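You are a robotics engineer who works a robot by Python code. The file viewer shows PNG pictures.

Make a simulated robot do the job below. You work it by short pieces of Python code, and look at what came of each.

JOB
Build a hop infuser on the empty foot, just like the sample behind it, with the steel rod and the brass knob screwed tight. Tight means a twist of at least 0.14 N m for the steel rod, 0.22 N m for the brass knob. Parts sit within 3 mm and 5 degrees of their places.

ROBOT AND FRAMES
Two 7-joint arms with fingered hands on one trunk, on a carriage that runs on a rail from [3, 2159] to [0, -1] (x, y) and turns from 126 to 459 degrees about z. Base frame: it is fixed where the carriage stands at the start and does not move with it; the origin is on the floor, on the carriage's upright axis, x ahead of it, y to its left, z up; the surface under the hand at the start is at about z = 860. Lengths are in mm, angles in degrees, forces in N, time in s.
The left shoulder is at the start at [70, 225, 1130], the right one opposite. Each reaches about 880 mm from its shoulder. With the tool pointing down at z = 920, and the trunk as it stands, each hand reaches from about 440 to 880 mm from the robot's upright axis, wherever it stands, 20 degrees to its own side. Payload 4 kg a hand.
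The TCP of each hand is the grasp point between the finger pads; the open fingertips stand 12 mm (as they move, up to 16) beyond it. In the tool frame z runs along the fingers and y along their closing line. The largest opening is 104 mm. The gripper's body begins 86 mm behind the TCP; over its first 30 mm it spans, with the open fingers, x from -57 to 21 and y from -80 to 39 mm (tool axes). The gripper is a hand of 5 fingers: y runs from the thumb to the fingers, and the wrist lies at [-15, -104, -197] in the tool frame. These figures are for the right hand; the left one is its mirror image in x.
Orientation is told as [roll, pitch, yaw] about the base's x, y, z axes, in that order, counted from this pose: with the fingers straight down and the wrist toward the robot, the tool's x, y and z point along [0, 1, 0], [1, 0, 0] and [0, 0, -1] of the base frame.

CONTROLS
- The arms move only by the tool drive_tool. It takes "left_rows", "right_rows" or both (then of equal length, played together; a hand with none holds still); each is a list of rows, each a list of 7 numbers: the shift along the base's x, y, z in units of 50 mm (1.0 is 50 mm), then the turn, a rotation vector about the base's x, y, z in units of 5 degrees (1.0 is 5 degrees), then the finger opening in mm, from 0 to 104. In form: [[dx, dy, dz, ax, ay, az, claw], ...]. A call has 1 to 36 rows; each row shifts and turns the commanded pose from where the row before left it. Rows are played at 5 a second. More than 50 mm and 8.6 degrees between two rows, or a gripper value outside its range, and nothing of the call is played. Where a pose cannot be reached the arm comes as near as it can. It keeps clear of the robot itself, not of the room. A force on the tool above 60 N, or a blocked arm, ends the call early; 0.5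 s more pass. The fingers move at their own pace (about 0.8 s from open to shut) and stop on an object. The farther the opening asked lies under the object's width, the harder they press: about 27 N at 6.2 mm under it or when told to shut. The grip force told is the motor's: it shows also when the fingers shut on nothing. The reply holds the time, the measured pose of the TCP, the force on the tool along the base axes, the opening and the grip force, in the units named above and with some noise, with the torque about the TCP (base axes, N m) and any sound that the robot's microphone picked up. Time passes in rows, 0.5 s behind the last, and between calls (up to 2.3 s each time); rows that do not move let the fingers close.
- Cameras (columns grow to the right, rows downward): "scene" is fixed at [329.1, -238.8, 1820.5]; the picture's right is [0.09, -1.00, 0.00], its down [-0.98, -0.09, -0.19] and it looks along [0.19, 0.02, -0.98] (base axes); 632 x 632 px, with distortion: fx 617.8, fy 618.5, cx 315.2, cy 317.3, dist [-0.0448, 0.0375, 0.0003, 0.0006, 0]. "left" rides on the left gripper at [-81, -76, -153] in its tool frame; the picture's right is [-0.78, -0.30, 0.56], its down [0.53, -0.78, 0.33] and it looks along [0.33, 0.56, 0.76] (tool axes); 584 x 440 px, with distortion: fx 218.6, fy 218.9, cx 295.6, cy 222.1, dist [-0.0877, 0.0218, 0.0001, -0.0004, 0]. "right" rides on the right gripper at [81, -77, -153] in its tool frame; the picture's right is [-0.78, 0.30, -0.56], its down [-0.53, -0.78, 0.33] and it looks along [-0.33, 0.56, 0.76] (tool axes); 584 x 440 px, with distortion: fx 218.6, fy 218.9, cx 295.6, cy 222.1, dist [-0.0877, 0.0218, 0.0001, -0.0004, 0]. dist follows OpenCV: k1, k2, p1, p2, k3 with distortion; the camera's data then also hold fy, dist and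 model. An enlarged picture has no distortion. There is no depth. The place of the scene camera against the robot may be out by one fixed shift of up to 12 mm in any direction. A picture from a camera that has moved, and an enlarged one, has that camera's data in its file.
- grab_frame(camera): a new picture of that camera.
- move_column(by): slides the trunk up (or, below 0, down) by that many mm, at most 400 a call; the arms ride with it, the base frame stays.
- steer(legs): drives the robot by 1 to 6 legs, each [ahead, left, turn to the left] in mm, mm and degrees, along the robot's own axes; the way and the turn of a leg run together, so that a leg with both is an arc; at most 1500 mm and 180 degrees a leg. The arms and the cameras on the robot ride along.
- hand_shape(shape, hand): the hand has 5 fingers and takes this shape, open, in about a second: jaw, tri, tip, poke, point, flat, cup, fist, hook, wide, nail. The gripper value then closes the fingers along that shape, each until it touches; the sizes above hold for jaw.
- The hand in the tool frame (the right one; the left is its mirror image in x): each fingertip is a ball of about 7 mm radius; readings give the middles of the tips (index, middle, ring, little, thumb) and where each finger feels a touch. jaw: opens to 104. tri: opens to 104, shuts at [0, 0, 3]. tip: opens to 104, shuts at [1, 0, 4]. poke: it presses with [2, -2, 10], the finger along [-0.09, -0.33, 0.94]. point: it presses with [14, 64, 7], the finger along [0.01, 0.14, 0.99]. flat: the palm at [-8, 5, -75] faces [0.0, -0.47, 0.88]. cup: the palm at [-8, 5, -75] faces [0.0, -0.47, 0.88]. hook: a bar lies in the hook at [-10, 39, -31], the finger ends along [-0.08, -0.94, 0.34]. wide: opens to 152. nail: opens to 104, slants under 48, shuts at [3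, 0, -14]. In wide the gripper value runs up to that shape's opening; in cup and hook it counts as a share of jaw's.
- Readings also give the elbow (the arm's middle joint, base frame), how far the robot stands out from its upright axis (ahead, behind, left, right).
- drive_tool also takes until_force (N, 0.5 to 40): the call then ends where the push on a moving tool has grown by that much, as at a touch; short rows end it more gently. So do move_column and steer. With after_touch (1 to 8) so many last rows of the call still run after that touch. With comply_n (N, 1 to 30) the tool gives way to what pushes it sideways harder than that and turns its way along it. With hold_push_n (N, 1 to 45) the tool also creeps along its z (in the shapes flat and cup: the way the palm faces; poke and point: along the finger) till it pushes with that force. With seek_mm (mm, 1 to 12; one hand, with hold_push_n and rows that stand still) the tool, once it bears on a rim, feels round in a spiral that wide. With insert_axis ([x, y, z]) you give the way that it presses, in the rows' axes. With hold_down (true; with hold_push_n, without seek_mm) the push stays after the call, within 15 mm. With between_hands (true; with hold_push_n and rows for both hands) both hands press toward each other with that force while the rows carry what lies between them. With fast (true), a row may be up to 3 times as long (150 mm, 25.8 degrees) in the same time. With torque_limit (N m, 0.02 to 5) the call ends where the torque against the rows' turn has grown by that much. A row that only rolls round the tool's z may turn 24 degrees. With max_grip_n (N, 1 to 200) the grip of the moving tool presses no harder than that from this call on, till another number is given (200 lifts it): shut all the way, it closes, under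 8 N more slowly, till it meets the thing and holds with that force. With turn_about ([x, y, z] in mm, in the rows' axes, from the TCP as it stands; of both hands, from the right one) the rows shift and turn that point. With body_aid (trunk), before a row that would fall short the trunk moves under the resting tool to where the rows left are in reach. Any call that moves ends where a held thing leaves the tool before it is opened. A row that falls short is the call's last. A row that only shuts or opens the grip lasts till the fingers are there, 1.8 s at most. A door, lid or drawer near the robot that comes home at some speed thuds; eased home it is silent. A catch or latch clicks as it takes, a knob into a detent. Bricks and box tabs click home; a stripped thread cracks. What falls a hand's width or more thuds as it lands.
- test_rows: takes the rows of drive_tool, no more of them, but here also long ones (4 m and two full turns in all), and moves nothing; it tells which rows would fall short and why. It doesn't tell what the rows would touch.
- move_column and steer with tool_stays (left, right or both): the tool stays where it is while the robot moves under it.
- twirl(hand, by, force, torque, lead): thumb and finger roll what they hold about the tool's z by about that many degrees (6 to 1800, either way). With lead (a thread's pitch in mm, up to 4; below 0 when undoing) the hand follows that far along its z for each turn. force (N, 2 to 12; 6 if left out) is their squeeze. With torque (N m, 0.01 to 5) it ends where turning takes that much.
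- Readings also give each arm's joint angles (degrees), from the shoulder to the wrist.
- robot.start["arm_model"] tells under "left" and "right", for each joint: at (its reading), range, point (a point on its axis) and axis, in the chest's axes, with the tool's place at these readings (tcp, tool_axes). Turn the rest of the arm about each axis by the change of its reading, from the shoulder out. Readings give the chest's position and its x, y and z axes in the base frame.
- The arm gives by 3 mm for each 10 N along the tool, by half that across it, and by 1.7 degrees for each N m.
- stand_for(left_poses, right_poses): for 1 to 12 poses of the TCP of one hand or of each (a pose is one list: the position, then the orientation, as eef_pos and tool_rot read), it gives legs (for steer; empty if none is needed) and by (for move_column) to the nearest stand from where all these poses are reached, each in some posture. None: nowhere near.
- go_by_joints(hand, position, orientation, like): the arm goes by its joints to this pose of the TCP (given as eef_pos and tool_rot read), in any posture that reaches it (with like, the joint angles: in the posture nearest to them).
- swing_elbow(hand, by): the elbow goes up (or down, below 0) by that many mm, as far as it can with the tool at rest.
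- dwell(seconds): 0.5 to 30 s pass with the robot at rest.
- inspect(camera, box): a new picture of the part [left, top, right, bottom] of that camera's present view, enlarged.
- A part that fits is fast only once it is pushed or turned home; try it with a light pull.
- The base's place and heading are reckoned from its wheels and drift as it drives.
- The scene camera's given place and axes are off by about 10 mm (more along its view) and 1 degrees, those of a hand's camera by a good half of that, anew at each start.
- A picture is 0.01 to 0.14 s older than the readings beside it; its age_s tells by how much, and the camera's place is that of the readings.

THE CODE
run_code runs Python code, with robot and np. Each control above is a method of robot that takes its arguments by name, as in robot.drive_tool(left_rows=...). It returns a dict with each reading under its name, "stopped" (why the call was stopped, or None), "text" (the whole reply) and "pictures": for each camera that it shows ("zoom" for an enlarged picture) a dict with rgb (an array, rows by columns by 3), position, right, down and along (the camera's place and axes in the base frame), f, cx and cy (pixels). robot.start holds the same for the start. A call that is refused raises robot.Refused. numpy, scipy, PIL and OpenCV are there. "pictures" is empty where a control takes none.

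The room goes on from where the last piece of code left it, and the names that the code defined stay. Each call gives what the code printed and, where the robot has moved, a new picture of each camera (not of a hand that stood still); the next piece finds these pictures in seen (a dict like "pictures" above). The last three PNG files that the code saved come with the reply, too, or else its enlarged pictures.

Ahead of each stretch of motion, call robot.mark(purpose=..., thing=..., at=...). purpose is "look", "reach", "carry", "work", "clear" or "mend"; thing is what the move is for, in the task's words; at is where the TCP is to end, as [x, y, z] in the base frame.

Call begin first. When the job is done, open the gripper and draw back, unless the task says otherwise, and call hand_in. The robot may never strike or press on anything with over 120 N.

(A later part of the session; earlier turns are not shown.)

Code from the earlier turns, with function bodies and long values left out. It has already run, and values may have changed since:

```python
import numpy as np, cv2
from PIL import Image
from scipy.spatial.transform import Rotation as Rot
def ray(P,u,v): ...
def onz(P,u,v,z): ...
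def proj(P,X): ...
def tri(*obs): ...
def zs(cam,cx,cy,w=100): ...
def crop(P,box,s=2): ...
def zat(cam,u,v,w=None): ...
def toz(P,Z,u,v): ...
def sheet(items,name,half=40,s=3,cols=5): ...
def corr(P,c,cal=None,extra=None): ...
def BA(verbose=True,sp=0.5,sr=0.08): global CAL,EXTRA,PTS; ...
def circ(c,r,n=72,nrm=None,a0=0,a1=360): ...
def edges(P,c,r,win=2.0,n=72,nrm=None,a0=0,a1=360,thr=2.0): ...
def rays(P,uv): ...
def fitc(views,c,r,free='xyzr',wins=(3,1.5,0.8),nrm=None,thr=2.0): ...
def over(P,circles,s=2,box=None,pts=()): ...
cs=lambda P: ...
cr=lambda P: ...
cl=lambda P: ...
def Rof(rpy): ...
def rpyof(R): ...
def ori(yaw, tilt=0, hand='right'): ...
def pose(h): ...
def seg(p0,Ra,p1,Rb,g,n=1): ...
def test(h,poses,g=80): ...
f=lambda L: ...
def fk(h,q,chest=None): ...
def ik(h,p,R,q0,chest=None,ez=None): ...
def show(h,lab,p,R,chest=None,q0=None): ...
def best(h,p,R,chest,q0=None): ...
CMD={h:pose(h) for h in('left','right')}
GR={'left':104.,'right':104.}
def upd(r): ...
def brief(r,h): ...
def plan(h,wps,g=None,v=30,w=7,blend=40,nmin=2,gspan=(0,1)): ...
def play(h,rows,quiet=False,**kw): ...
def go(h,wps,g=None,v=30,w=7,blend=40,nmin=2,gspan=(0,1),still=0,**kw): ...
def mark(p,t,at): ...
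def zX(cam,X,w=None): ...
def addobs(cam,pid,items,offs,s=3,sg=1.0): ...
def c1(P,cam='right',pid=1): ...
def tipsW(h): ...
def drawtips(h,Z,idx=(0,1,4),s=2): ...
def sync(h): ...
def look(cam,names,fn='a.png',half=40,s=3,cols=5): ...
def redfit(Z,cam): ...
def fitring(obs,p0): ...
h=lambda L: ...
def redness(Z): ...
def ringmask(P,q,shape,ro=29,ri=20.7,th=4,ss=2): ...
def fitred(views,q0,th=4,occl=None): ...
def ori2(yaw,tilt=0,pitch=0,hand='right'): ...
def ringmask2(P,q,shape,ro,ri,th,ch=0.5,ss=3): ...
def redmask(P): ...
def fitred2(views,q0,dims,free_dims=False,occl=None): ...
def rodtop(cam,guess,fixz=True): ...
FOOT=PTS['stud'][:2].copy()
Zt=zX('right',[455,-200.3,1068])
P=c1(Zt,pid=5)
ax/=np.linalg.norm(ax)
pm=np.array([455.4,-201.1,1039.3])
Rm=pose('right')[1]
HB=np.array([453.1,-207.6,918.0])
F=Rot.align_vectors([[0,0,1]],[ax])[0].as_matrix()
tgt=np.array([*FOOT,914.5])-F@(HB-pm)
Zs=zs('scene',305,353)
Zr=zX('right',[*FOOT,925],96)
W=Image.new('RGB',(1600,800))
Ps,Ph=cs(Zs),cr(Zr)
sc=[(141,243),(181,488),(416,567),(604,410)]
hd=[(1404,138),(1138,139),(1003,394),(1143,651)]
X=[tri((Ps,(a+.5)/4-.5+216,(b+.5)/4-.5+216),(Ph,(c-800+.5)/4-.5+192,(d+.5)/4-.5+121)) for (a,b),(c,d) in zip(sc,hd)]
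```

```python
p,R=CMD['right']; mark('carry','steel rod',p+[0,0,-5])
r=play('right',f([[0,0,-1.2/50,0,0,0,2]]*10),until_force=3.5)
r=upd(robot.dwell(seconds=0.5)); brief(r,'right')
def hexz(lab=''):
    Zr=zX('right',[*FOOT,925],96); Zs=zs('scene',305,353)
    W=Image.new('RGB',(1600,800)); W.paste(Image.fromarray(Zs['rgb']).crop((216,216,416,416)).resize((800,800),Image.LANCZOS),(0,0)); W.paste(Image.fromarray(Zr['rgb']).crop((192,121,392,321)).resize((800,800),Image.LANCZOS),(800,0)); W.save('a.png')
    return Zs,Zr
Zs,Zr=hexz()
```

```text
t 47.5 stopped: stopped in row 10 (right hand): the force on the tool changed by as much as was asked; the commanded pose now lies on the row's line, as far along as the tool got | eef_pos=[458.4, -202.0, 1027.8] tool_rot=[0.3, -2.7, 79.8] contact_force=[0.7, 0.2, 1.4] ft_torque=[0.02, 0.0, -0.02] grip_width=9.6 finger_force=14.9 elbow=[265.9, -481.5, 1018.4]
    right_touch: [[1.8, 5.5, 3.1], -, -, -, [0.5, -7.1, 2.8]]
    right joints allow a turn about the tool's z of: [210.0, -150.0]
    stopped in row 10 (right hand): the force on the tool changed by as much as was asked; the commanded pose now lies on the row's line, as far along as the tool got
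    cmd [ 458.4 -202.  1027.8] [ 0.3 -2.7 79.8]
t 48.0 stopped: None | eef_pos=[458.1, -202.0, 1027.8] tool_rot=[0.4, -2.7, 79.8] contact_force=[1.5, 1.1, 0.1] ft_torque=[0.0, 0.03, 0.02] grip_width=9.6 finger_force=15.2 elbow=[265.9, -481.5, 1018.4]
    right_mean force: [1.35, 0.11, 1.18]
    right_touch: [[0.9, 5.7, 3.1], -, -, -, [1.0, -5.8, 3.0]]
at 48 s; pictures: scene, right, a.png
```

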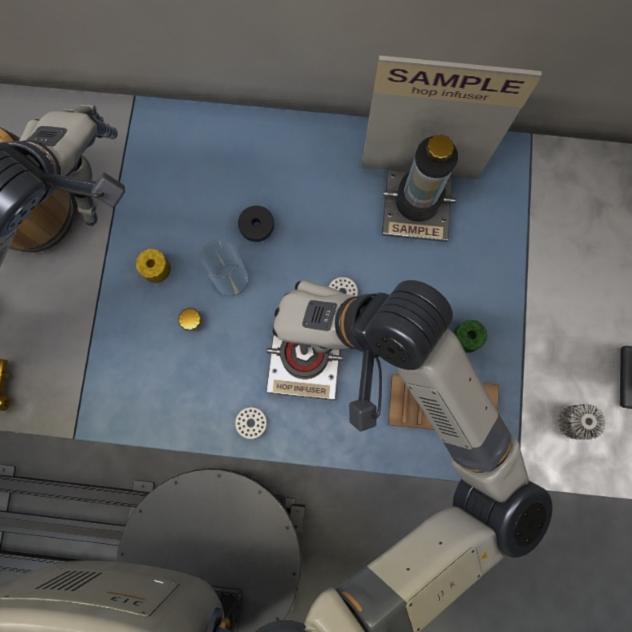

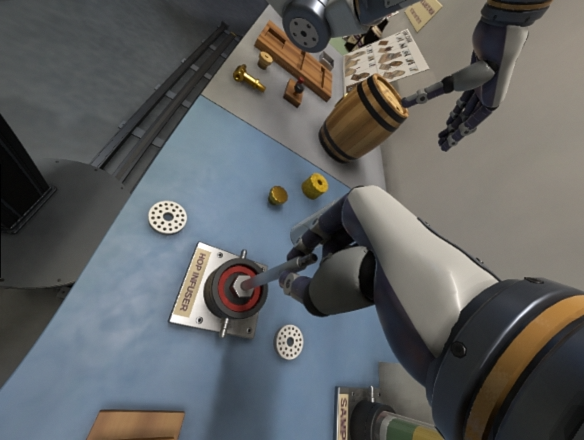

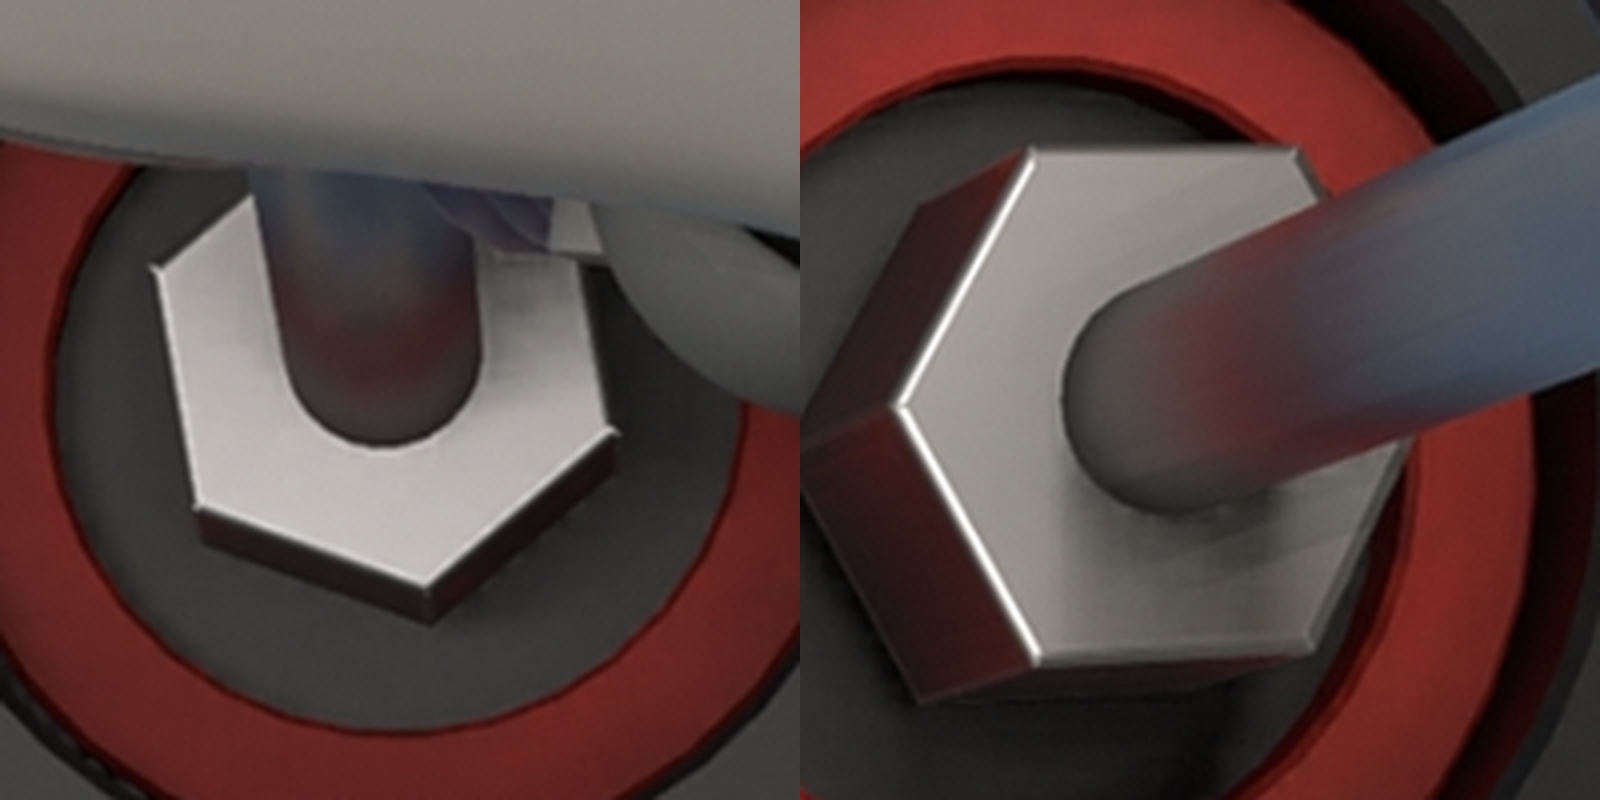

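```python
p,R=pose('right'); mark('work','steel rod',p+[0,0,-1.5])
r=upd(robot.twirl(hand='right',by=450,force=7,torque=0.1,lead=1.25)); brief(r,'right'); print(r['right_fingertips'])
Zs,Zr=hexz()
```

```text
t 70.4 stopped: None | eef_pos=[456.3, -201.1, 1025.3] tool_rot=[0.4, -2.7, 79.8] contact_force=[0.3, -0.2, 0.6] ft_torque=[0.05, 0.01, -0.02] grip_width=18.3 finger_force=0.0 elbow=[264.3, -478.7, 1015.5]
    right_touch: [-, [-2.7, 1.4, -29.9], -, -, -]
    fingers rolled: 448.0
    strokes: 11
[[5.0, 13.9, 4.4], [-7.8, -3.4, -51.6], [-24.3, -5.1, -58.7], [-37.6, -7.2, -64.8], [-4.4, -14.6, 2.3]]
at 70 s; pictures: scene, right, a.png
```

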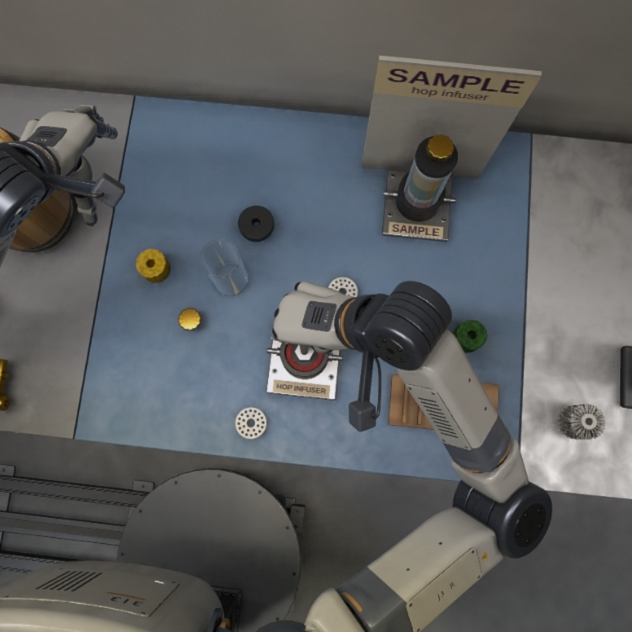

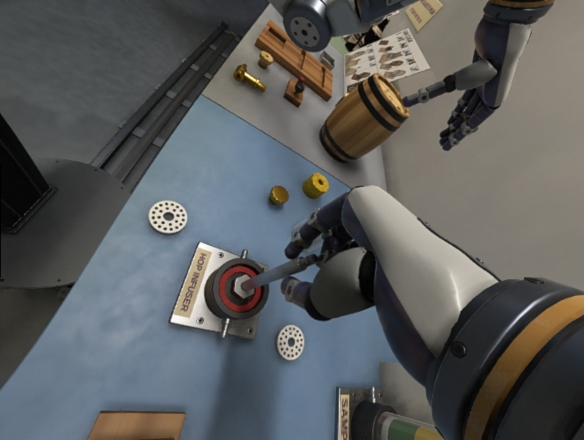

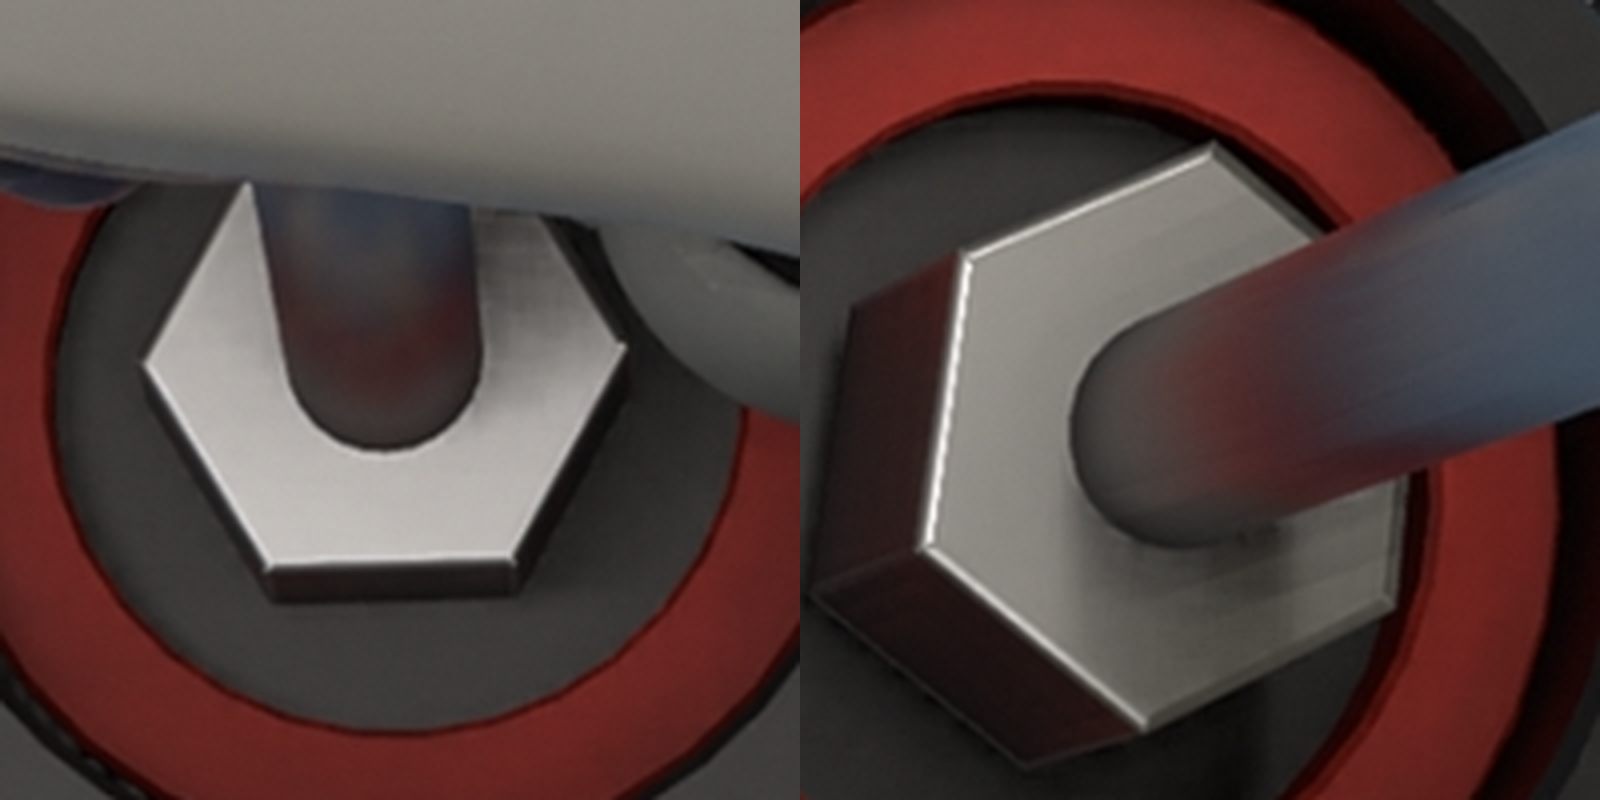

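```python
def rimfix(Z,cam='right',arc=(60,290)):
    P=corr(Z,cam); q=fitc([(P,*arc)],[*FOOT,911.1],30.54,'xy',wins=(2.5,1,.6),thr=.6)
    return corr(Z,cam,extra=np.r_[FOOT-q[0][:2],0,0,0,0]),q
def hexh(Zr,pairs):
    P,q=rimfix(Zr); g=lambda c,d:((c-800+.5)/4-.5+192,(d+.5)/4-.5+121)
    def cen(z): return np.mean([onz(P,*g(*a),z) for pr in pairs for a in pr],0)
    zs_=np.arange(912,925,.05); e=[np.linalg.norm(cen(z)[:2]-FOOT) for z in zs_]; z=zs_[np.argmin(e)]
    a=onz(P,*g(*pairs[0][0]),z)-cen(z)
    return round(z,2),round(min(e),2),round(np.degrees(np.arctan2(a[1],a[0]))%60,1),q
print('now',hexh(Zr,[((963,258),(1391,602)),((1214,153),(1143,723))]))
import glob,os; print(sorted(glob.glob('*zoom*'))[-8:])
Zt=zX('right',[*FOOT,1054]); Image.fromarray(Zt['rgb']).resize((1168,886),Image.LANCZOS).save('b.png')
P,q=rimfix(Zr)
print('floor',fitc([(P,-80,80)],[*FOOT,901],21,'z',wins=(1.5,.6),thr=.4),'gasket top',fitc([(P,120,240)],[*FOOT,906],21,'xyz',wins=(1.5,.6),thr=.6))
print('hex bottom corner',[onz(P,(1026-800)/4+191.6,768/4+120.6,z).round(1) for z in (901,903,905)],onz(P,(1143-800)/4+191.6,723/4+120.6,919.5).round(1))
```

```text
now (np.float64(916.7), np.float64(0.06), np.float64(38.2), (array([ 456.17, -202.38,  911.1 ,   30.54]), 0.19, 67))
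[]
floor (array([ 456.13, -201.89,  898.6 ,   21.  ]), 0.13, 56) gasket top (array([ 455.62, -202.11,  902.84,   21.  ]), 0.05, 62)
hex bottom corner [array([ 457.9, -216.6,  901. ]), array([ 457.2, -217. ,  903. ]), array([ 456.5, -217.4,  905. ])] [ 456.8 -216.7  919.5]
at 70 s; pictures: b.png
```

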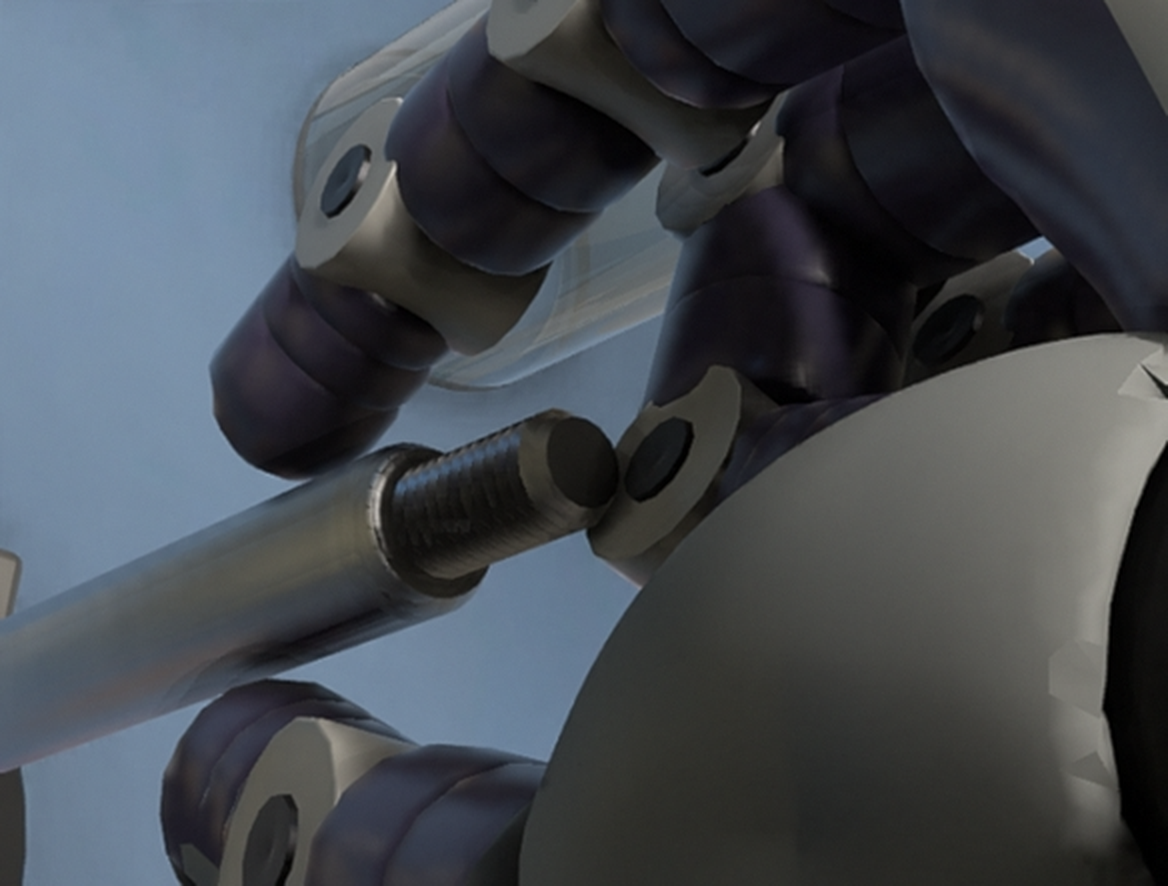

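```python
sync('right'); GR['right']=18.; p,R=CMD['right']; mark('work','steel rod',p+[0,0,2])
r=play('right',f([[0,0,4/50,0,0,0,18]]))
r=upd(robot.twirl(hand='right',by=1150,force=8,torque=0.19,lead=1.25)); brief(r,'right'); print(r['right_fingertips'])
Zs,Zr=hexz()
```

```text
t 71.0 stopped: None | eef_pos=[456.7, -201.4, 1029.3] tool_rot=[0.4, -2.7, 79.8] contact_force=[0.5, 0.0, -0.1] ft_torque=[0.0, -0.02, 0.0] grip_width=19.1 finger_force=0.1 elbow=[263.7, -481.7, 1017.9]
    right joints allow a turn about the tool's z of: [210.0, -150.0]
    cmd [ 456.3 -201.1 1029.3] [ 0.4 -2.7 79.8]
t 154.3 stopped: None | eef_pos=[449.3, -201.1, 1027.5] tool_rot=[1.7, 2.4, -67.6] contact_force=[-0.9, -2.3, 0.2] ft_torque=[-0.03, -0.03, -0.01] grip_width=12.1 finger_force=0.0 elbow=[314.4, -432.0, 1236.6]
    right_mean force: [-1.54, -0.39, -0.24]
    right_touch: [[3.1, 8.8, 3.9], -, -, -, [3.6, -1.0, 1.8]]
    fingers rolled: 1081.0
    strokes: 25
[[1.1, 12.2, 3.8], [-8.7, -2.2, -59.1], [-25.3, -4.6, -66.1], [-37.1, -4.1, -71.0], [-0.1, -7.4, 1.8]]
at 154 s; pictures: scene, right, a.png
```

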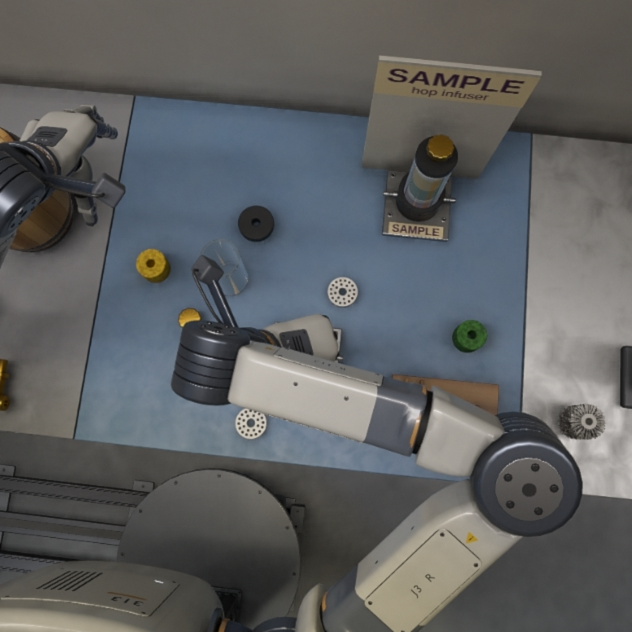

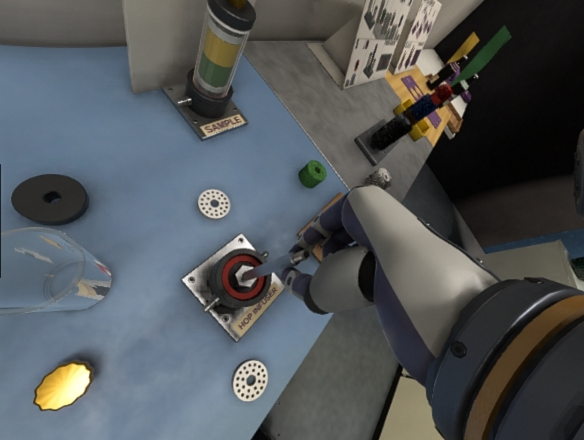

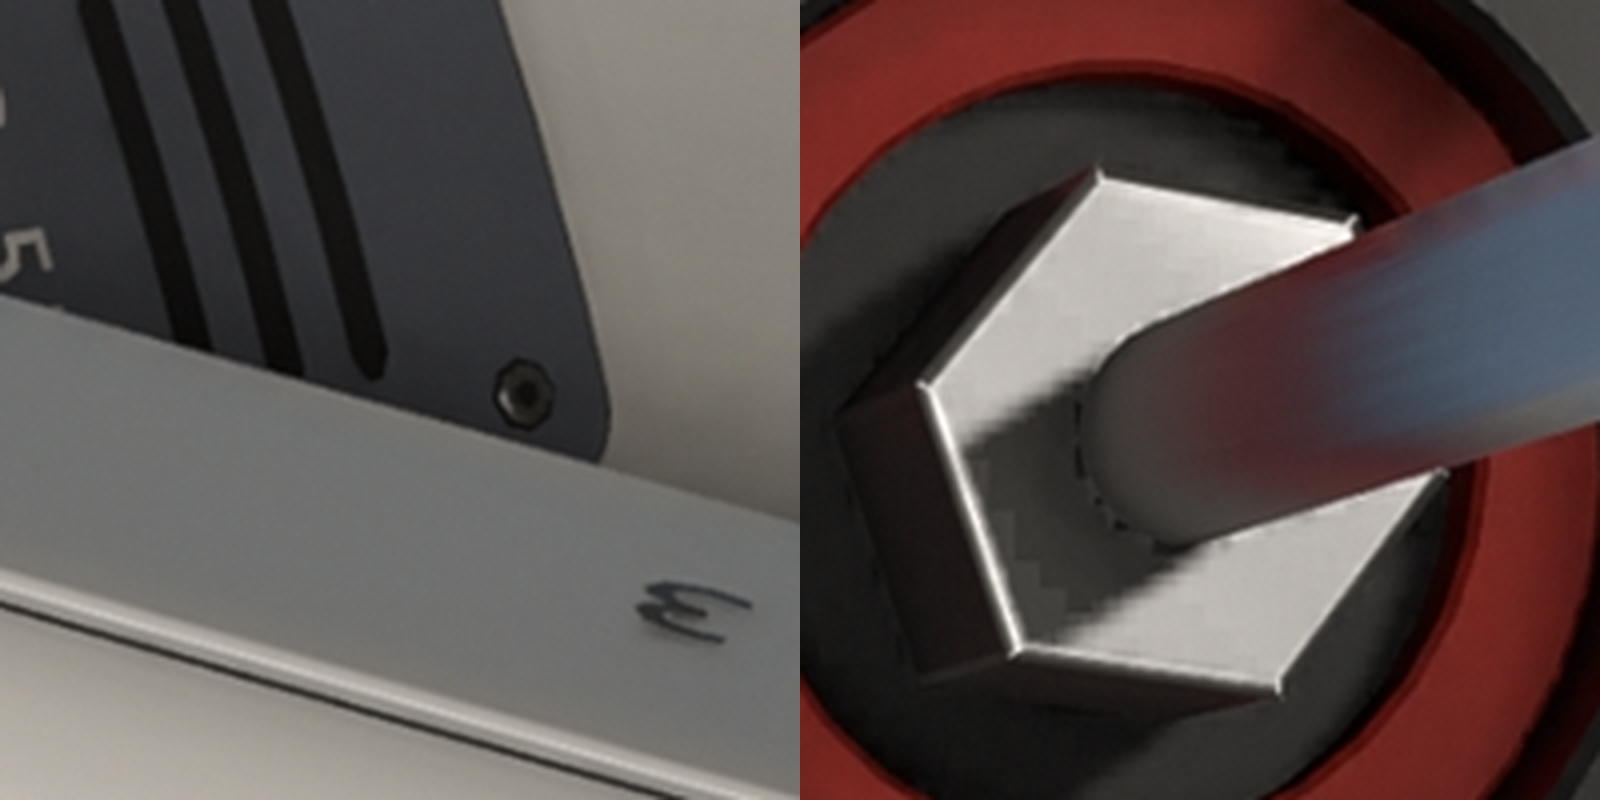

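```python
print(r['text'])
P=cr(Zr); q=fitc([P],[*FOOT,911.1],30.54,'xy',wins=(4,2,1,.6),thr=.6); print(q)
print('now',hexh(Zr,[((1099,175),(1280,690)),((923,385),(1445,472)),((1355,222),(1016,654))]))
Zt=zX('right',[*FOOT,1045]); Pt=corr(Zt,'right',extra=np.r_[FOOT-q[0][:2],0,0,0,0])
over(Pt,[(*FOOT,1051.5,3),(*FOOT,1035,6),(*FOOT,1000,6)],s=2).save('b.png')
over(corr(Zr,'right',extra=np.r_[FOOT-q[0][:2],0,0,0,0]),[(*FOOT,911.1,30.54),(*FOOT,915,6),(*FOOT,904,21)],s=2).save('a.png')
```

```text
time: 154.3
left_eef_pos: [628.6, 77.3, 1113.8]
left_tool_rot: [0.0, 0.1, 0.0]
left_contact_force: [0.1, 0.5, 0.1]
left_mean force: [-0.03, 0.02, 0.04]
left_ft_torque: [0.03, 0.04, 0.02]
left_grip_width: 103.6
left_finger_force: 0.0
left_shape: jaw
left_fingertips: [[-6.0, 58.0, 2.9], [10.8, 59.6, 4.4], [28.0, 60.2, -0.3], [43.2, 56.6, -18.0], [0.1, -59.3, 1.6]]
left_joint angles: [77.1, 8.6, -34.3, 87.0, 30.3, -115.3, 37.3]
left_elbow: [403.8, 265.9, 1068.2]
right_eef_pos: [449.3, -201.1, 1027.5]
right_tool_rot: [1.7, 2.4, -67.6]
right_contact_force: [-0.9, -2.3, 0.2]
right_mean force: [-1.54, -0.39, -0.24]
right_ft_torque: [-0.03, -0.03, -0.01]
right_grip_width: 12.1
right_finger_force: 0.0
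right_shape: tip
right_fingertips: [[1.1, 12.2, 3.8], [-8.7, -2.2, -59.1], [-25.3, -4.6, -66.1], [-37.1, -4.1, -71.0], [-0.1, -7.4, 1.8]]
right_touch: [[3.1, 8.8, 3.9], -, -, -, [3.6, -1.0, 1.8]]
right_joint angles: [114.4, 40.5, -98.0, 122.2, 88.9, -115.1, 143.9]
right_elbow: [314.4, -432.0, 1236.6]
trunk travel left (down, up): [-624.0, 316.0]
robot x, y, heading: [-5.5, -0.6, -0.0]
stands out: [704.0, 228.0, 2380.0, 498.0]
chest position: [0.3, -0.3, 1126.8]
chest axes: [[1.0, 0.0, 0.0001], [0.0, 1.0, 0.0002], [-0.0001, -0.0002, 1.0]]
fingers rolled: 1081.0
strokes: 25
(array([ 455.24, -202.99,  911.1 ,   30.54]), 0.11, 67)
now (np.float64(915.5), np.float64(0.01), np.float64(39.2), (array([ 455.13, -202.97,  911.1 ,   30.54]), 0.06, 65))
at 154 s; pictures: b.png, a.png
```

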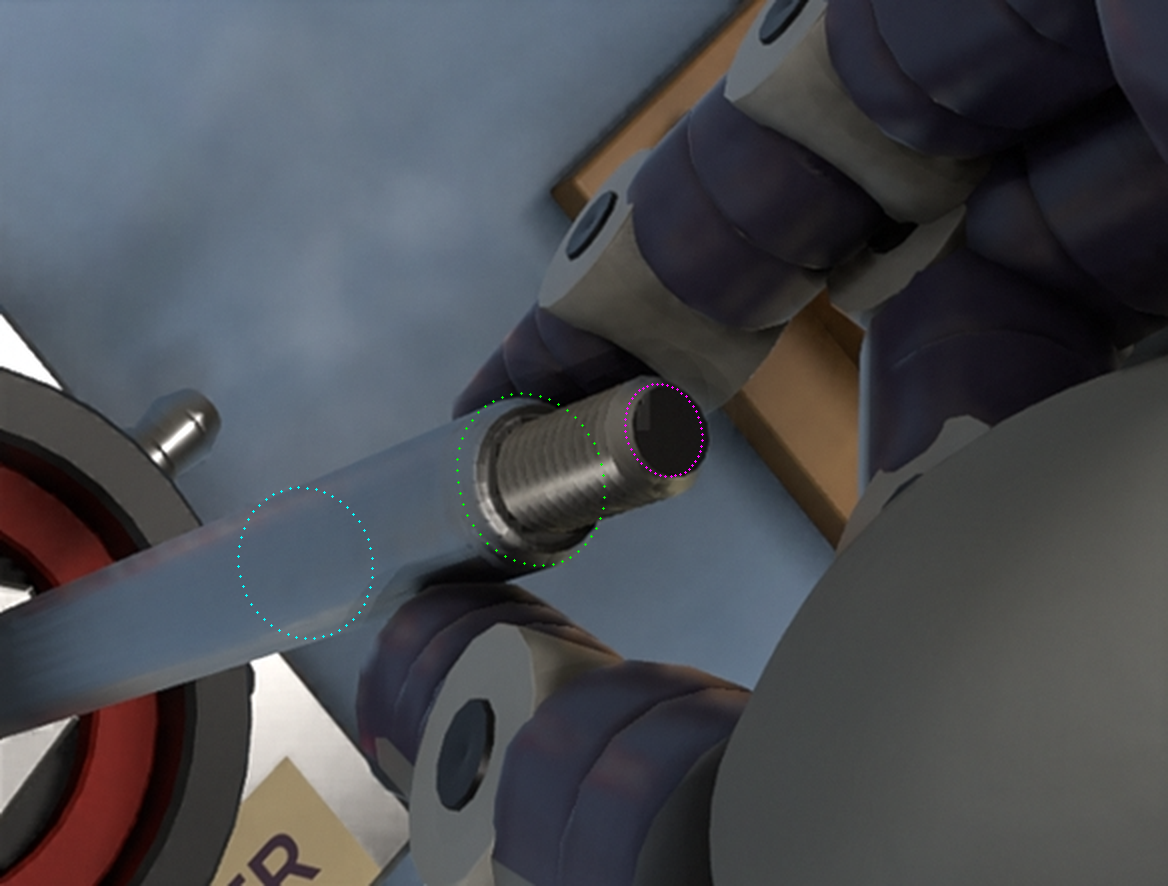

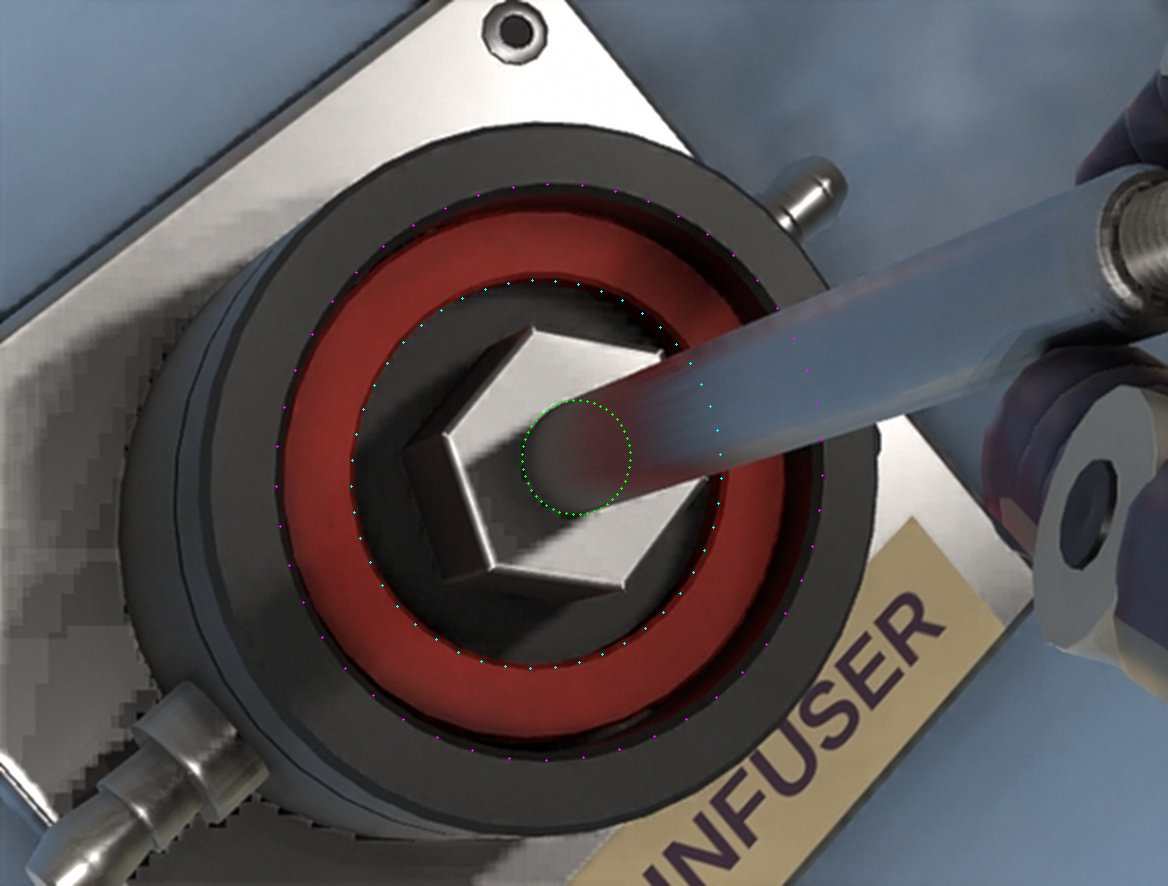

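```python
sync('right'); GR['right']=24.; p,R=CMD['right']
Rf=ori(60); tgt=np.array([*FOOT,1027.5])-0.7*Rf[:,0]
mark('work','steel rod',tgt)
rows=[[0,0,0,0,0,0,24]]+plan('right',[(np.array([455,-202.6,1027.5]),ori(-50)),(np.array([455.4,-202.5,1027.5]),ori(5)),(tgt,Rf)],g=24,w=7.5,blend=10)+[[0,0,0,0,0,0,24]]*2
print(len(rows),robot.test_rows(right_rows=f(rows))['text'])
r=play('right',f(rows)); print(r['right_fingertips'],r['right_joint angles'])
Zr=zX('right',[*FOOT,925],96); P,q=rimfix(Zr); print(q)
q,Z=rodtop('right',[*FOOT,1051.7]); pm,Rm=pose('right'); print(q,Rm.T@(q[0][:3]-pm))
W=Image.new('RGB',(1168,443)); W.paste(Image.fromarray(Zr['rgb']),(0,0)); W.paste(over(cr(Z),[tuple(q[0])],s=1),(584,0)); W.save('a.png')
```

```text
23 every row is in reach
right fingertips at the last pose, as now bent (base frame): [[463.0, -189.0, 1023.0], [464.0, -207.0, 1086.0], [477.0, -217.0, 1093.0], [487.0, -224.0, 1098.0], [453.0, -208.0, 1026.0]]
t 159.6 stopped: None | eef_pos=[456.8, -202.1, 1029.2] tool_rot=[0.0, -0.1, 60.2] contact_force=[-0.4, 0.0, -0.2] ft_torque=[0.02, -0.03, 0.01] grip_width=27.1 finger_force=0.1 elbow=[201.4, -535.7, 1184.6]
    right_mean force: [0.01, 0.5, -0.07]
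    right joints allow a turn about the tool's z of: [190.0, -170.0]
    cmd [ 456.7 -202.2 1027.5] [ 0.  0. 60.]
[[0.7, 19.3, 4.6], [-8.2, -4.2, -47.4], [-25.4, -7.1, -55.5], [-35.4, -8.3, -62.1], [-0.2, -19.6, 4.1]] [113.6, 68.3, -99.4, 119.2, 110.1, -60.2, -10.4]
(array([ 456.34, -201.85,  911.1 ,   30.54]), 0.19, 70)
(array([ 456.11, -202.22, 1051.7 ,    3.  ]), 0.06, 63) [  0.53912129  -0.40777332 -22.50074597]
at 160 s; pictures: scene, right, a.png
```

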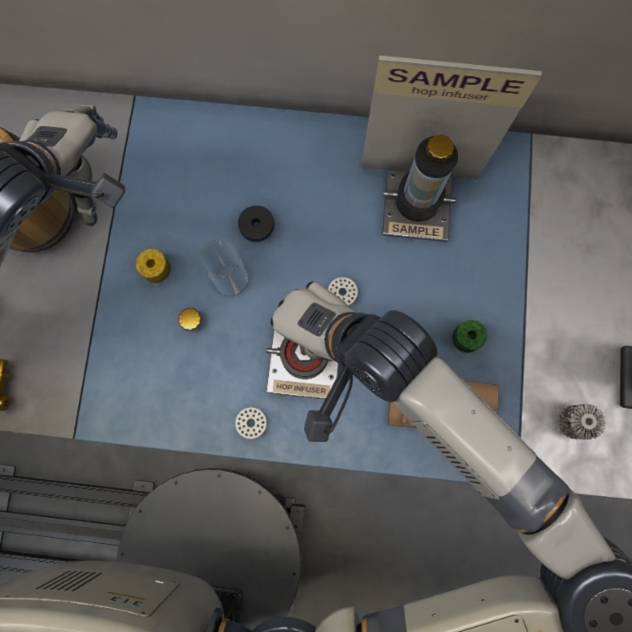

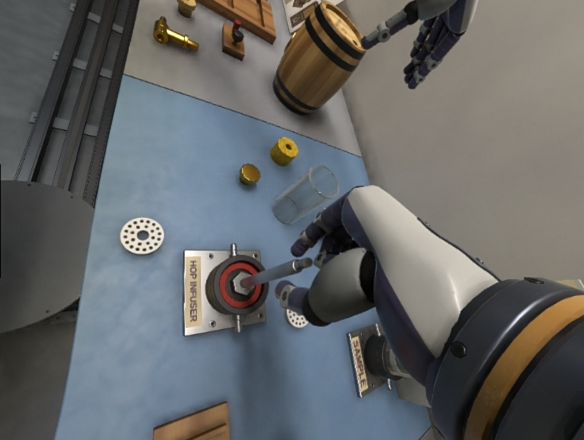

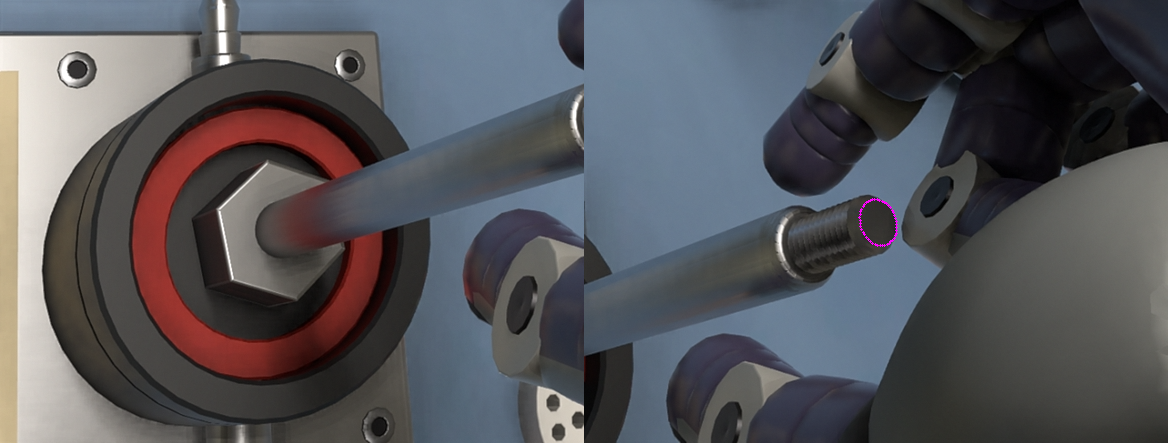

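```python
p,R=CMD['right']; mark('work','steel rod',p+[0,0,-2])
r=play('right',f([[0,0,-2/50,0,0,0,16],[0,0,0,0,0,0,0],[0,0,0,0,0,0,0],[0,0,0,0,0,0,0]]),max_grip_n=200); print(r['right_fingertips'])
Zs0=zs('scene',305,353); Zr0=zX('right',[*FOOT,925],96)
ta=[float(a) for a in CMD['right'][1]@[0.7,-0.4,0]]
r=play('right',f([[0,0,0,0,0,-0.5,0]]*14),torque_limit=0.19,turn_about=ta); print(r['right_fingertips'])
Zs1=zs('scene',305,353); Zr1=zX('right',[*FOOT,925],96)
W=Image.new('RGB',(1600,800))
for i,Z in enumerate([Zs0,Zs1]): W.paste(Image.fromarray(Z['rgb']).crop((216,216,416,416)).resize((800,800),Image.LANCZOS),(800*i,0))
W.save('a.png')
```

```text
t 161.6 stopped: None | eef_pos=[456.1, -202.5, 1025.1] tool_rot=[0.0, -0.1, 60.2] contact_force=[1.2, -0.5, 0.0] ft_torque=[0.01, -0.02, 0.0] grip_width=7.9 finger_force=11.6 elbow=[204.3, -534.4, 1182.1]
    right_mean force: [0.4, -0.35, -0.14]
    right_touch: [[1.8, 6.8, 3.4], -, -, -, [0.7, -6.1, 2.1]]
    right joints allow a turn about the tool's z of: [190.0, -170.0]
    cmd [ 456.7 -202.2 1025.5] [ 0.  0. 60.]
[[2.4, 8.9, 4.0], [-7.4, -3.2, -56.1], [-24.5, -7.1, -63.1], [-36.0, -6.5, -68.9], [0.5, -10.9, 1.9]]
t 164.9 stopped: None | eef_pos=[459.5, -205.3, 1025.8] tool_rot=[0.0, 0.1, 24.8] contact_force=[-0.2, -3.6, -0.2] ft_torque=[0.01, -0.01, 0.08] grip_width=8.6 finger_force=26.6 elbow=[200.2, -533.1, 1198.8]
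    right_touch: [[2.4, 3.9, 3.3], -, -, -, [0.7, -6.7, 1.7]]
    right joints allow a turn about the tool's z of: [150.0, -200.0]
    cmd [ 459.5 -205.3 1025.8] [-0.   0.1 24.8]
[[0.8, 8.3, 3.5], [-8.7, -1.8, -58.6], [-25.5, -4.6, -65.8], [-36.6, -6.2, -70.7], [-1.4, -11.1, 1.9]]
at 165 s; pictures: scene, right, a.png
```

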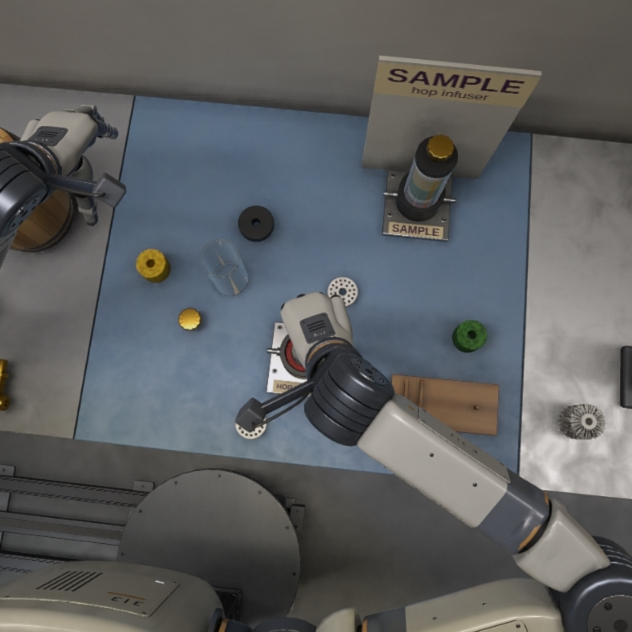

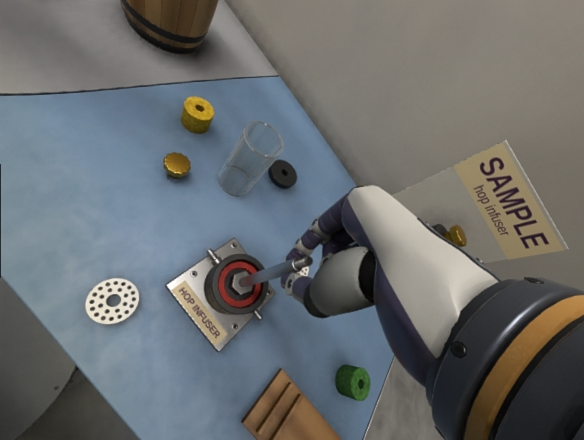

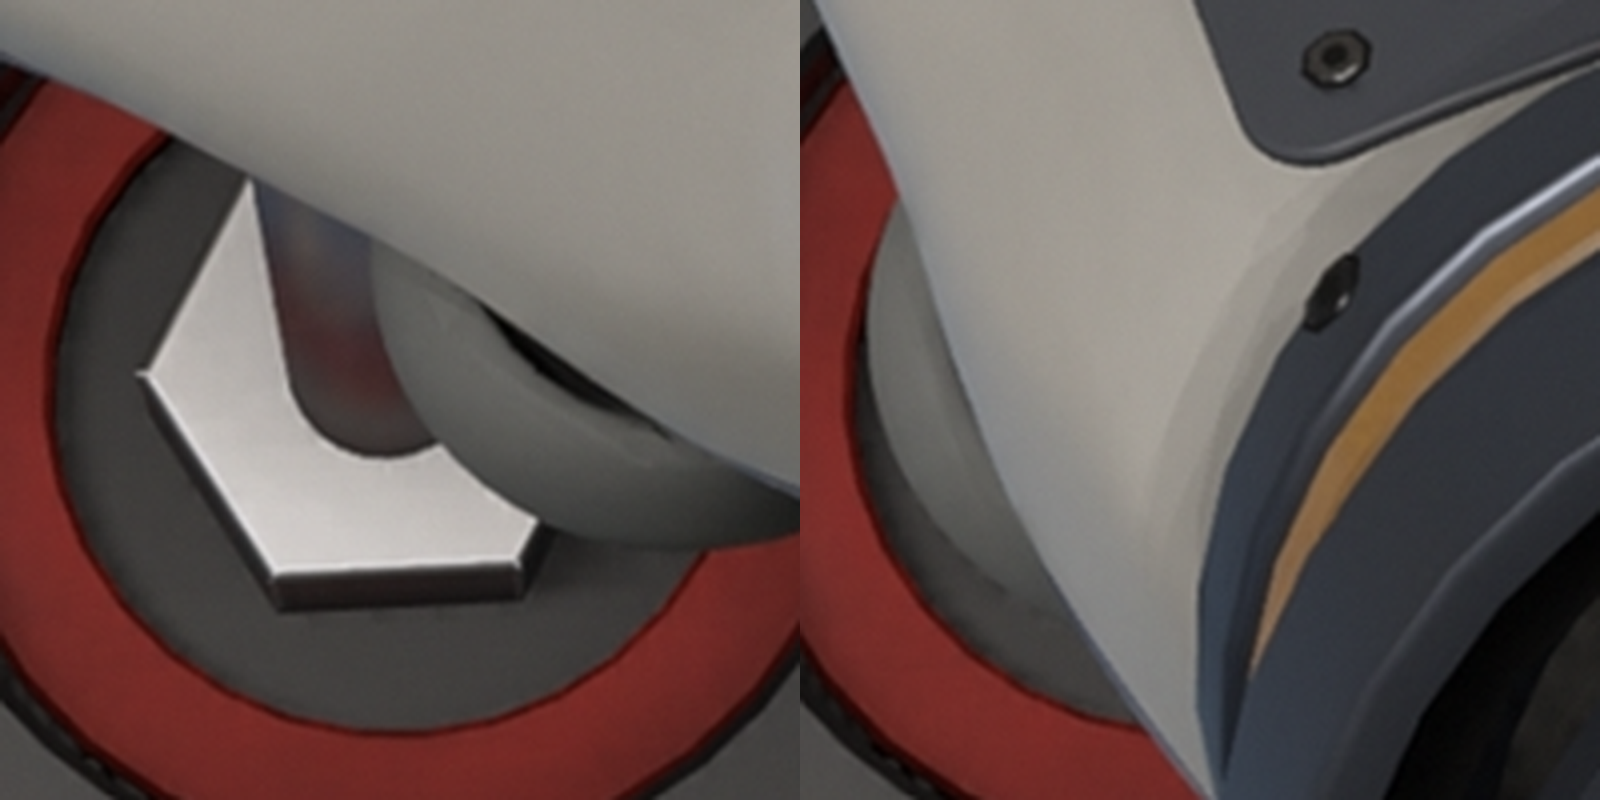

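```python
def hexfit(Z,cam='right',zt=915.3,a0=None):
    P=rimfix(Z)[0] if cam=='right' else cs(Z)
    # rectified top view of the hexagon plane
    s=16; g=np.arange(-20*s,20*s)/s; Xg,Yg=np.meshgrid(g,g)
    W_=np.c_[FOOT[0]-Yg.ravel(),FOOT[1]-Xg.ravel(),np.full(Xg.size,zt)]
    uv=proj(P,W_).astype(np.float32).reshape(*Xg.shape,2)
    return cv2.remap(Z['rgb'],uv[...,0],uv[...,1],cv2.INTER_CUBIC)
Image.fromarray(np.hstack([hexfit(Zr0),hexfit(Zr1)])).save('a.png')
print(rimfix(Zr1)[1])
q,Z=rodtop('right',[*FOOT,1051.7]); pm,Rm=pose('right'); print(q,Rm.T@(q[0][:3]-pm))
over(cr(Z),[tuple(q[0])],s=2).save('b.png')
T=[]
for i in range(4):
    r=upd(robot.dwell(seconds=0.5)); T.append(r['right_ft_torque']+r['right_mean force']+r['right_eef_pos'])
print(np.array(T))
```

```text
(array([ 455.57, -202.48,  911.1 ,   30.54]), 0.2, 71)
(array([ 455.58, -202.79, 1051.7 ,    3.  ]), 0.05, 68) [  3.92277363  -2.55086318 -25.89558735]
[[  -0.02   -0.03    0.04    0.52   -4.1    -0.18  458.3  -204.8  1025.2 ]
 [  -0.02   -0.06    0.02    1.04   -7.29   -0.11  459.2  -205.7  1025.6 ]
 [   0.01   -0.02   -0.01    0.96   -7.31    0.03  459.2  -205.8  1025.6 ]
 [  -0.04   -0.01    0.04    1.     -7.1     0.23  459.2  -205.8  1025.6 ]]
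at 167 s; pictures: scene, a.png, b.png
```

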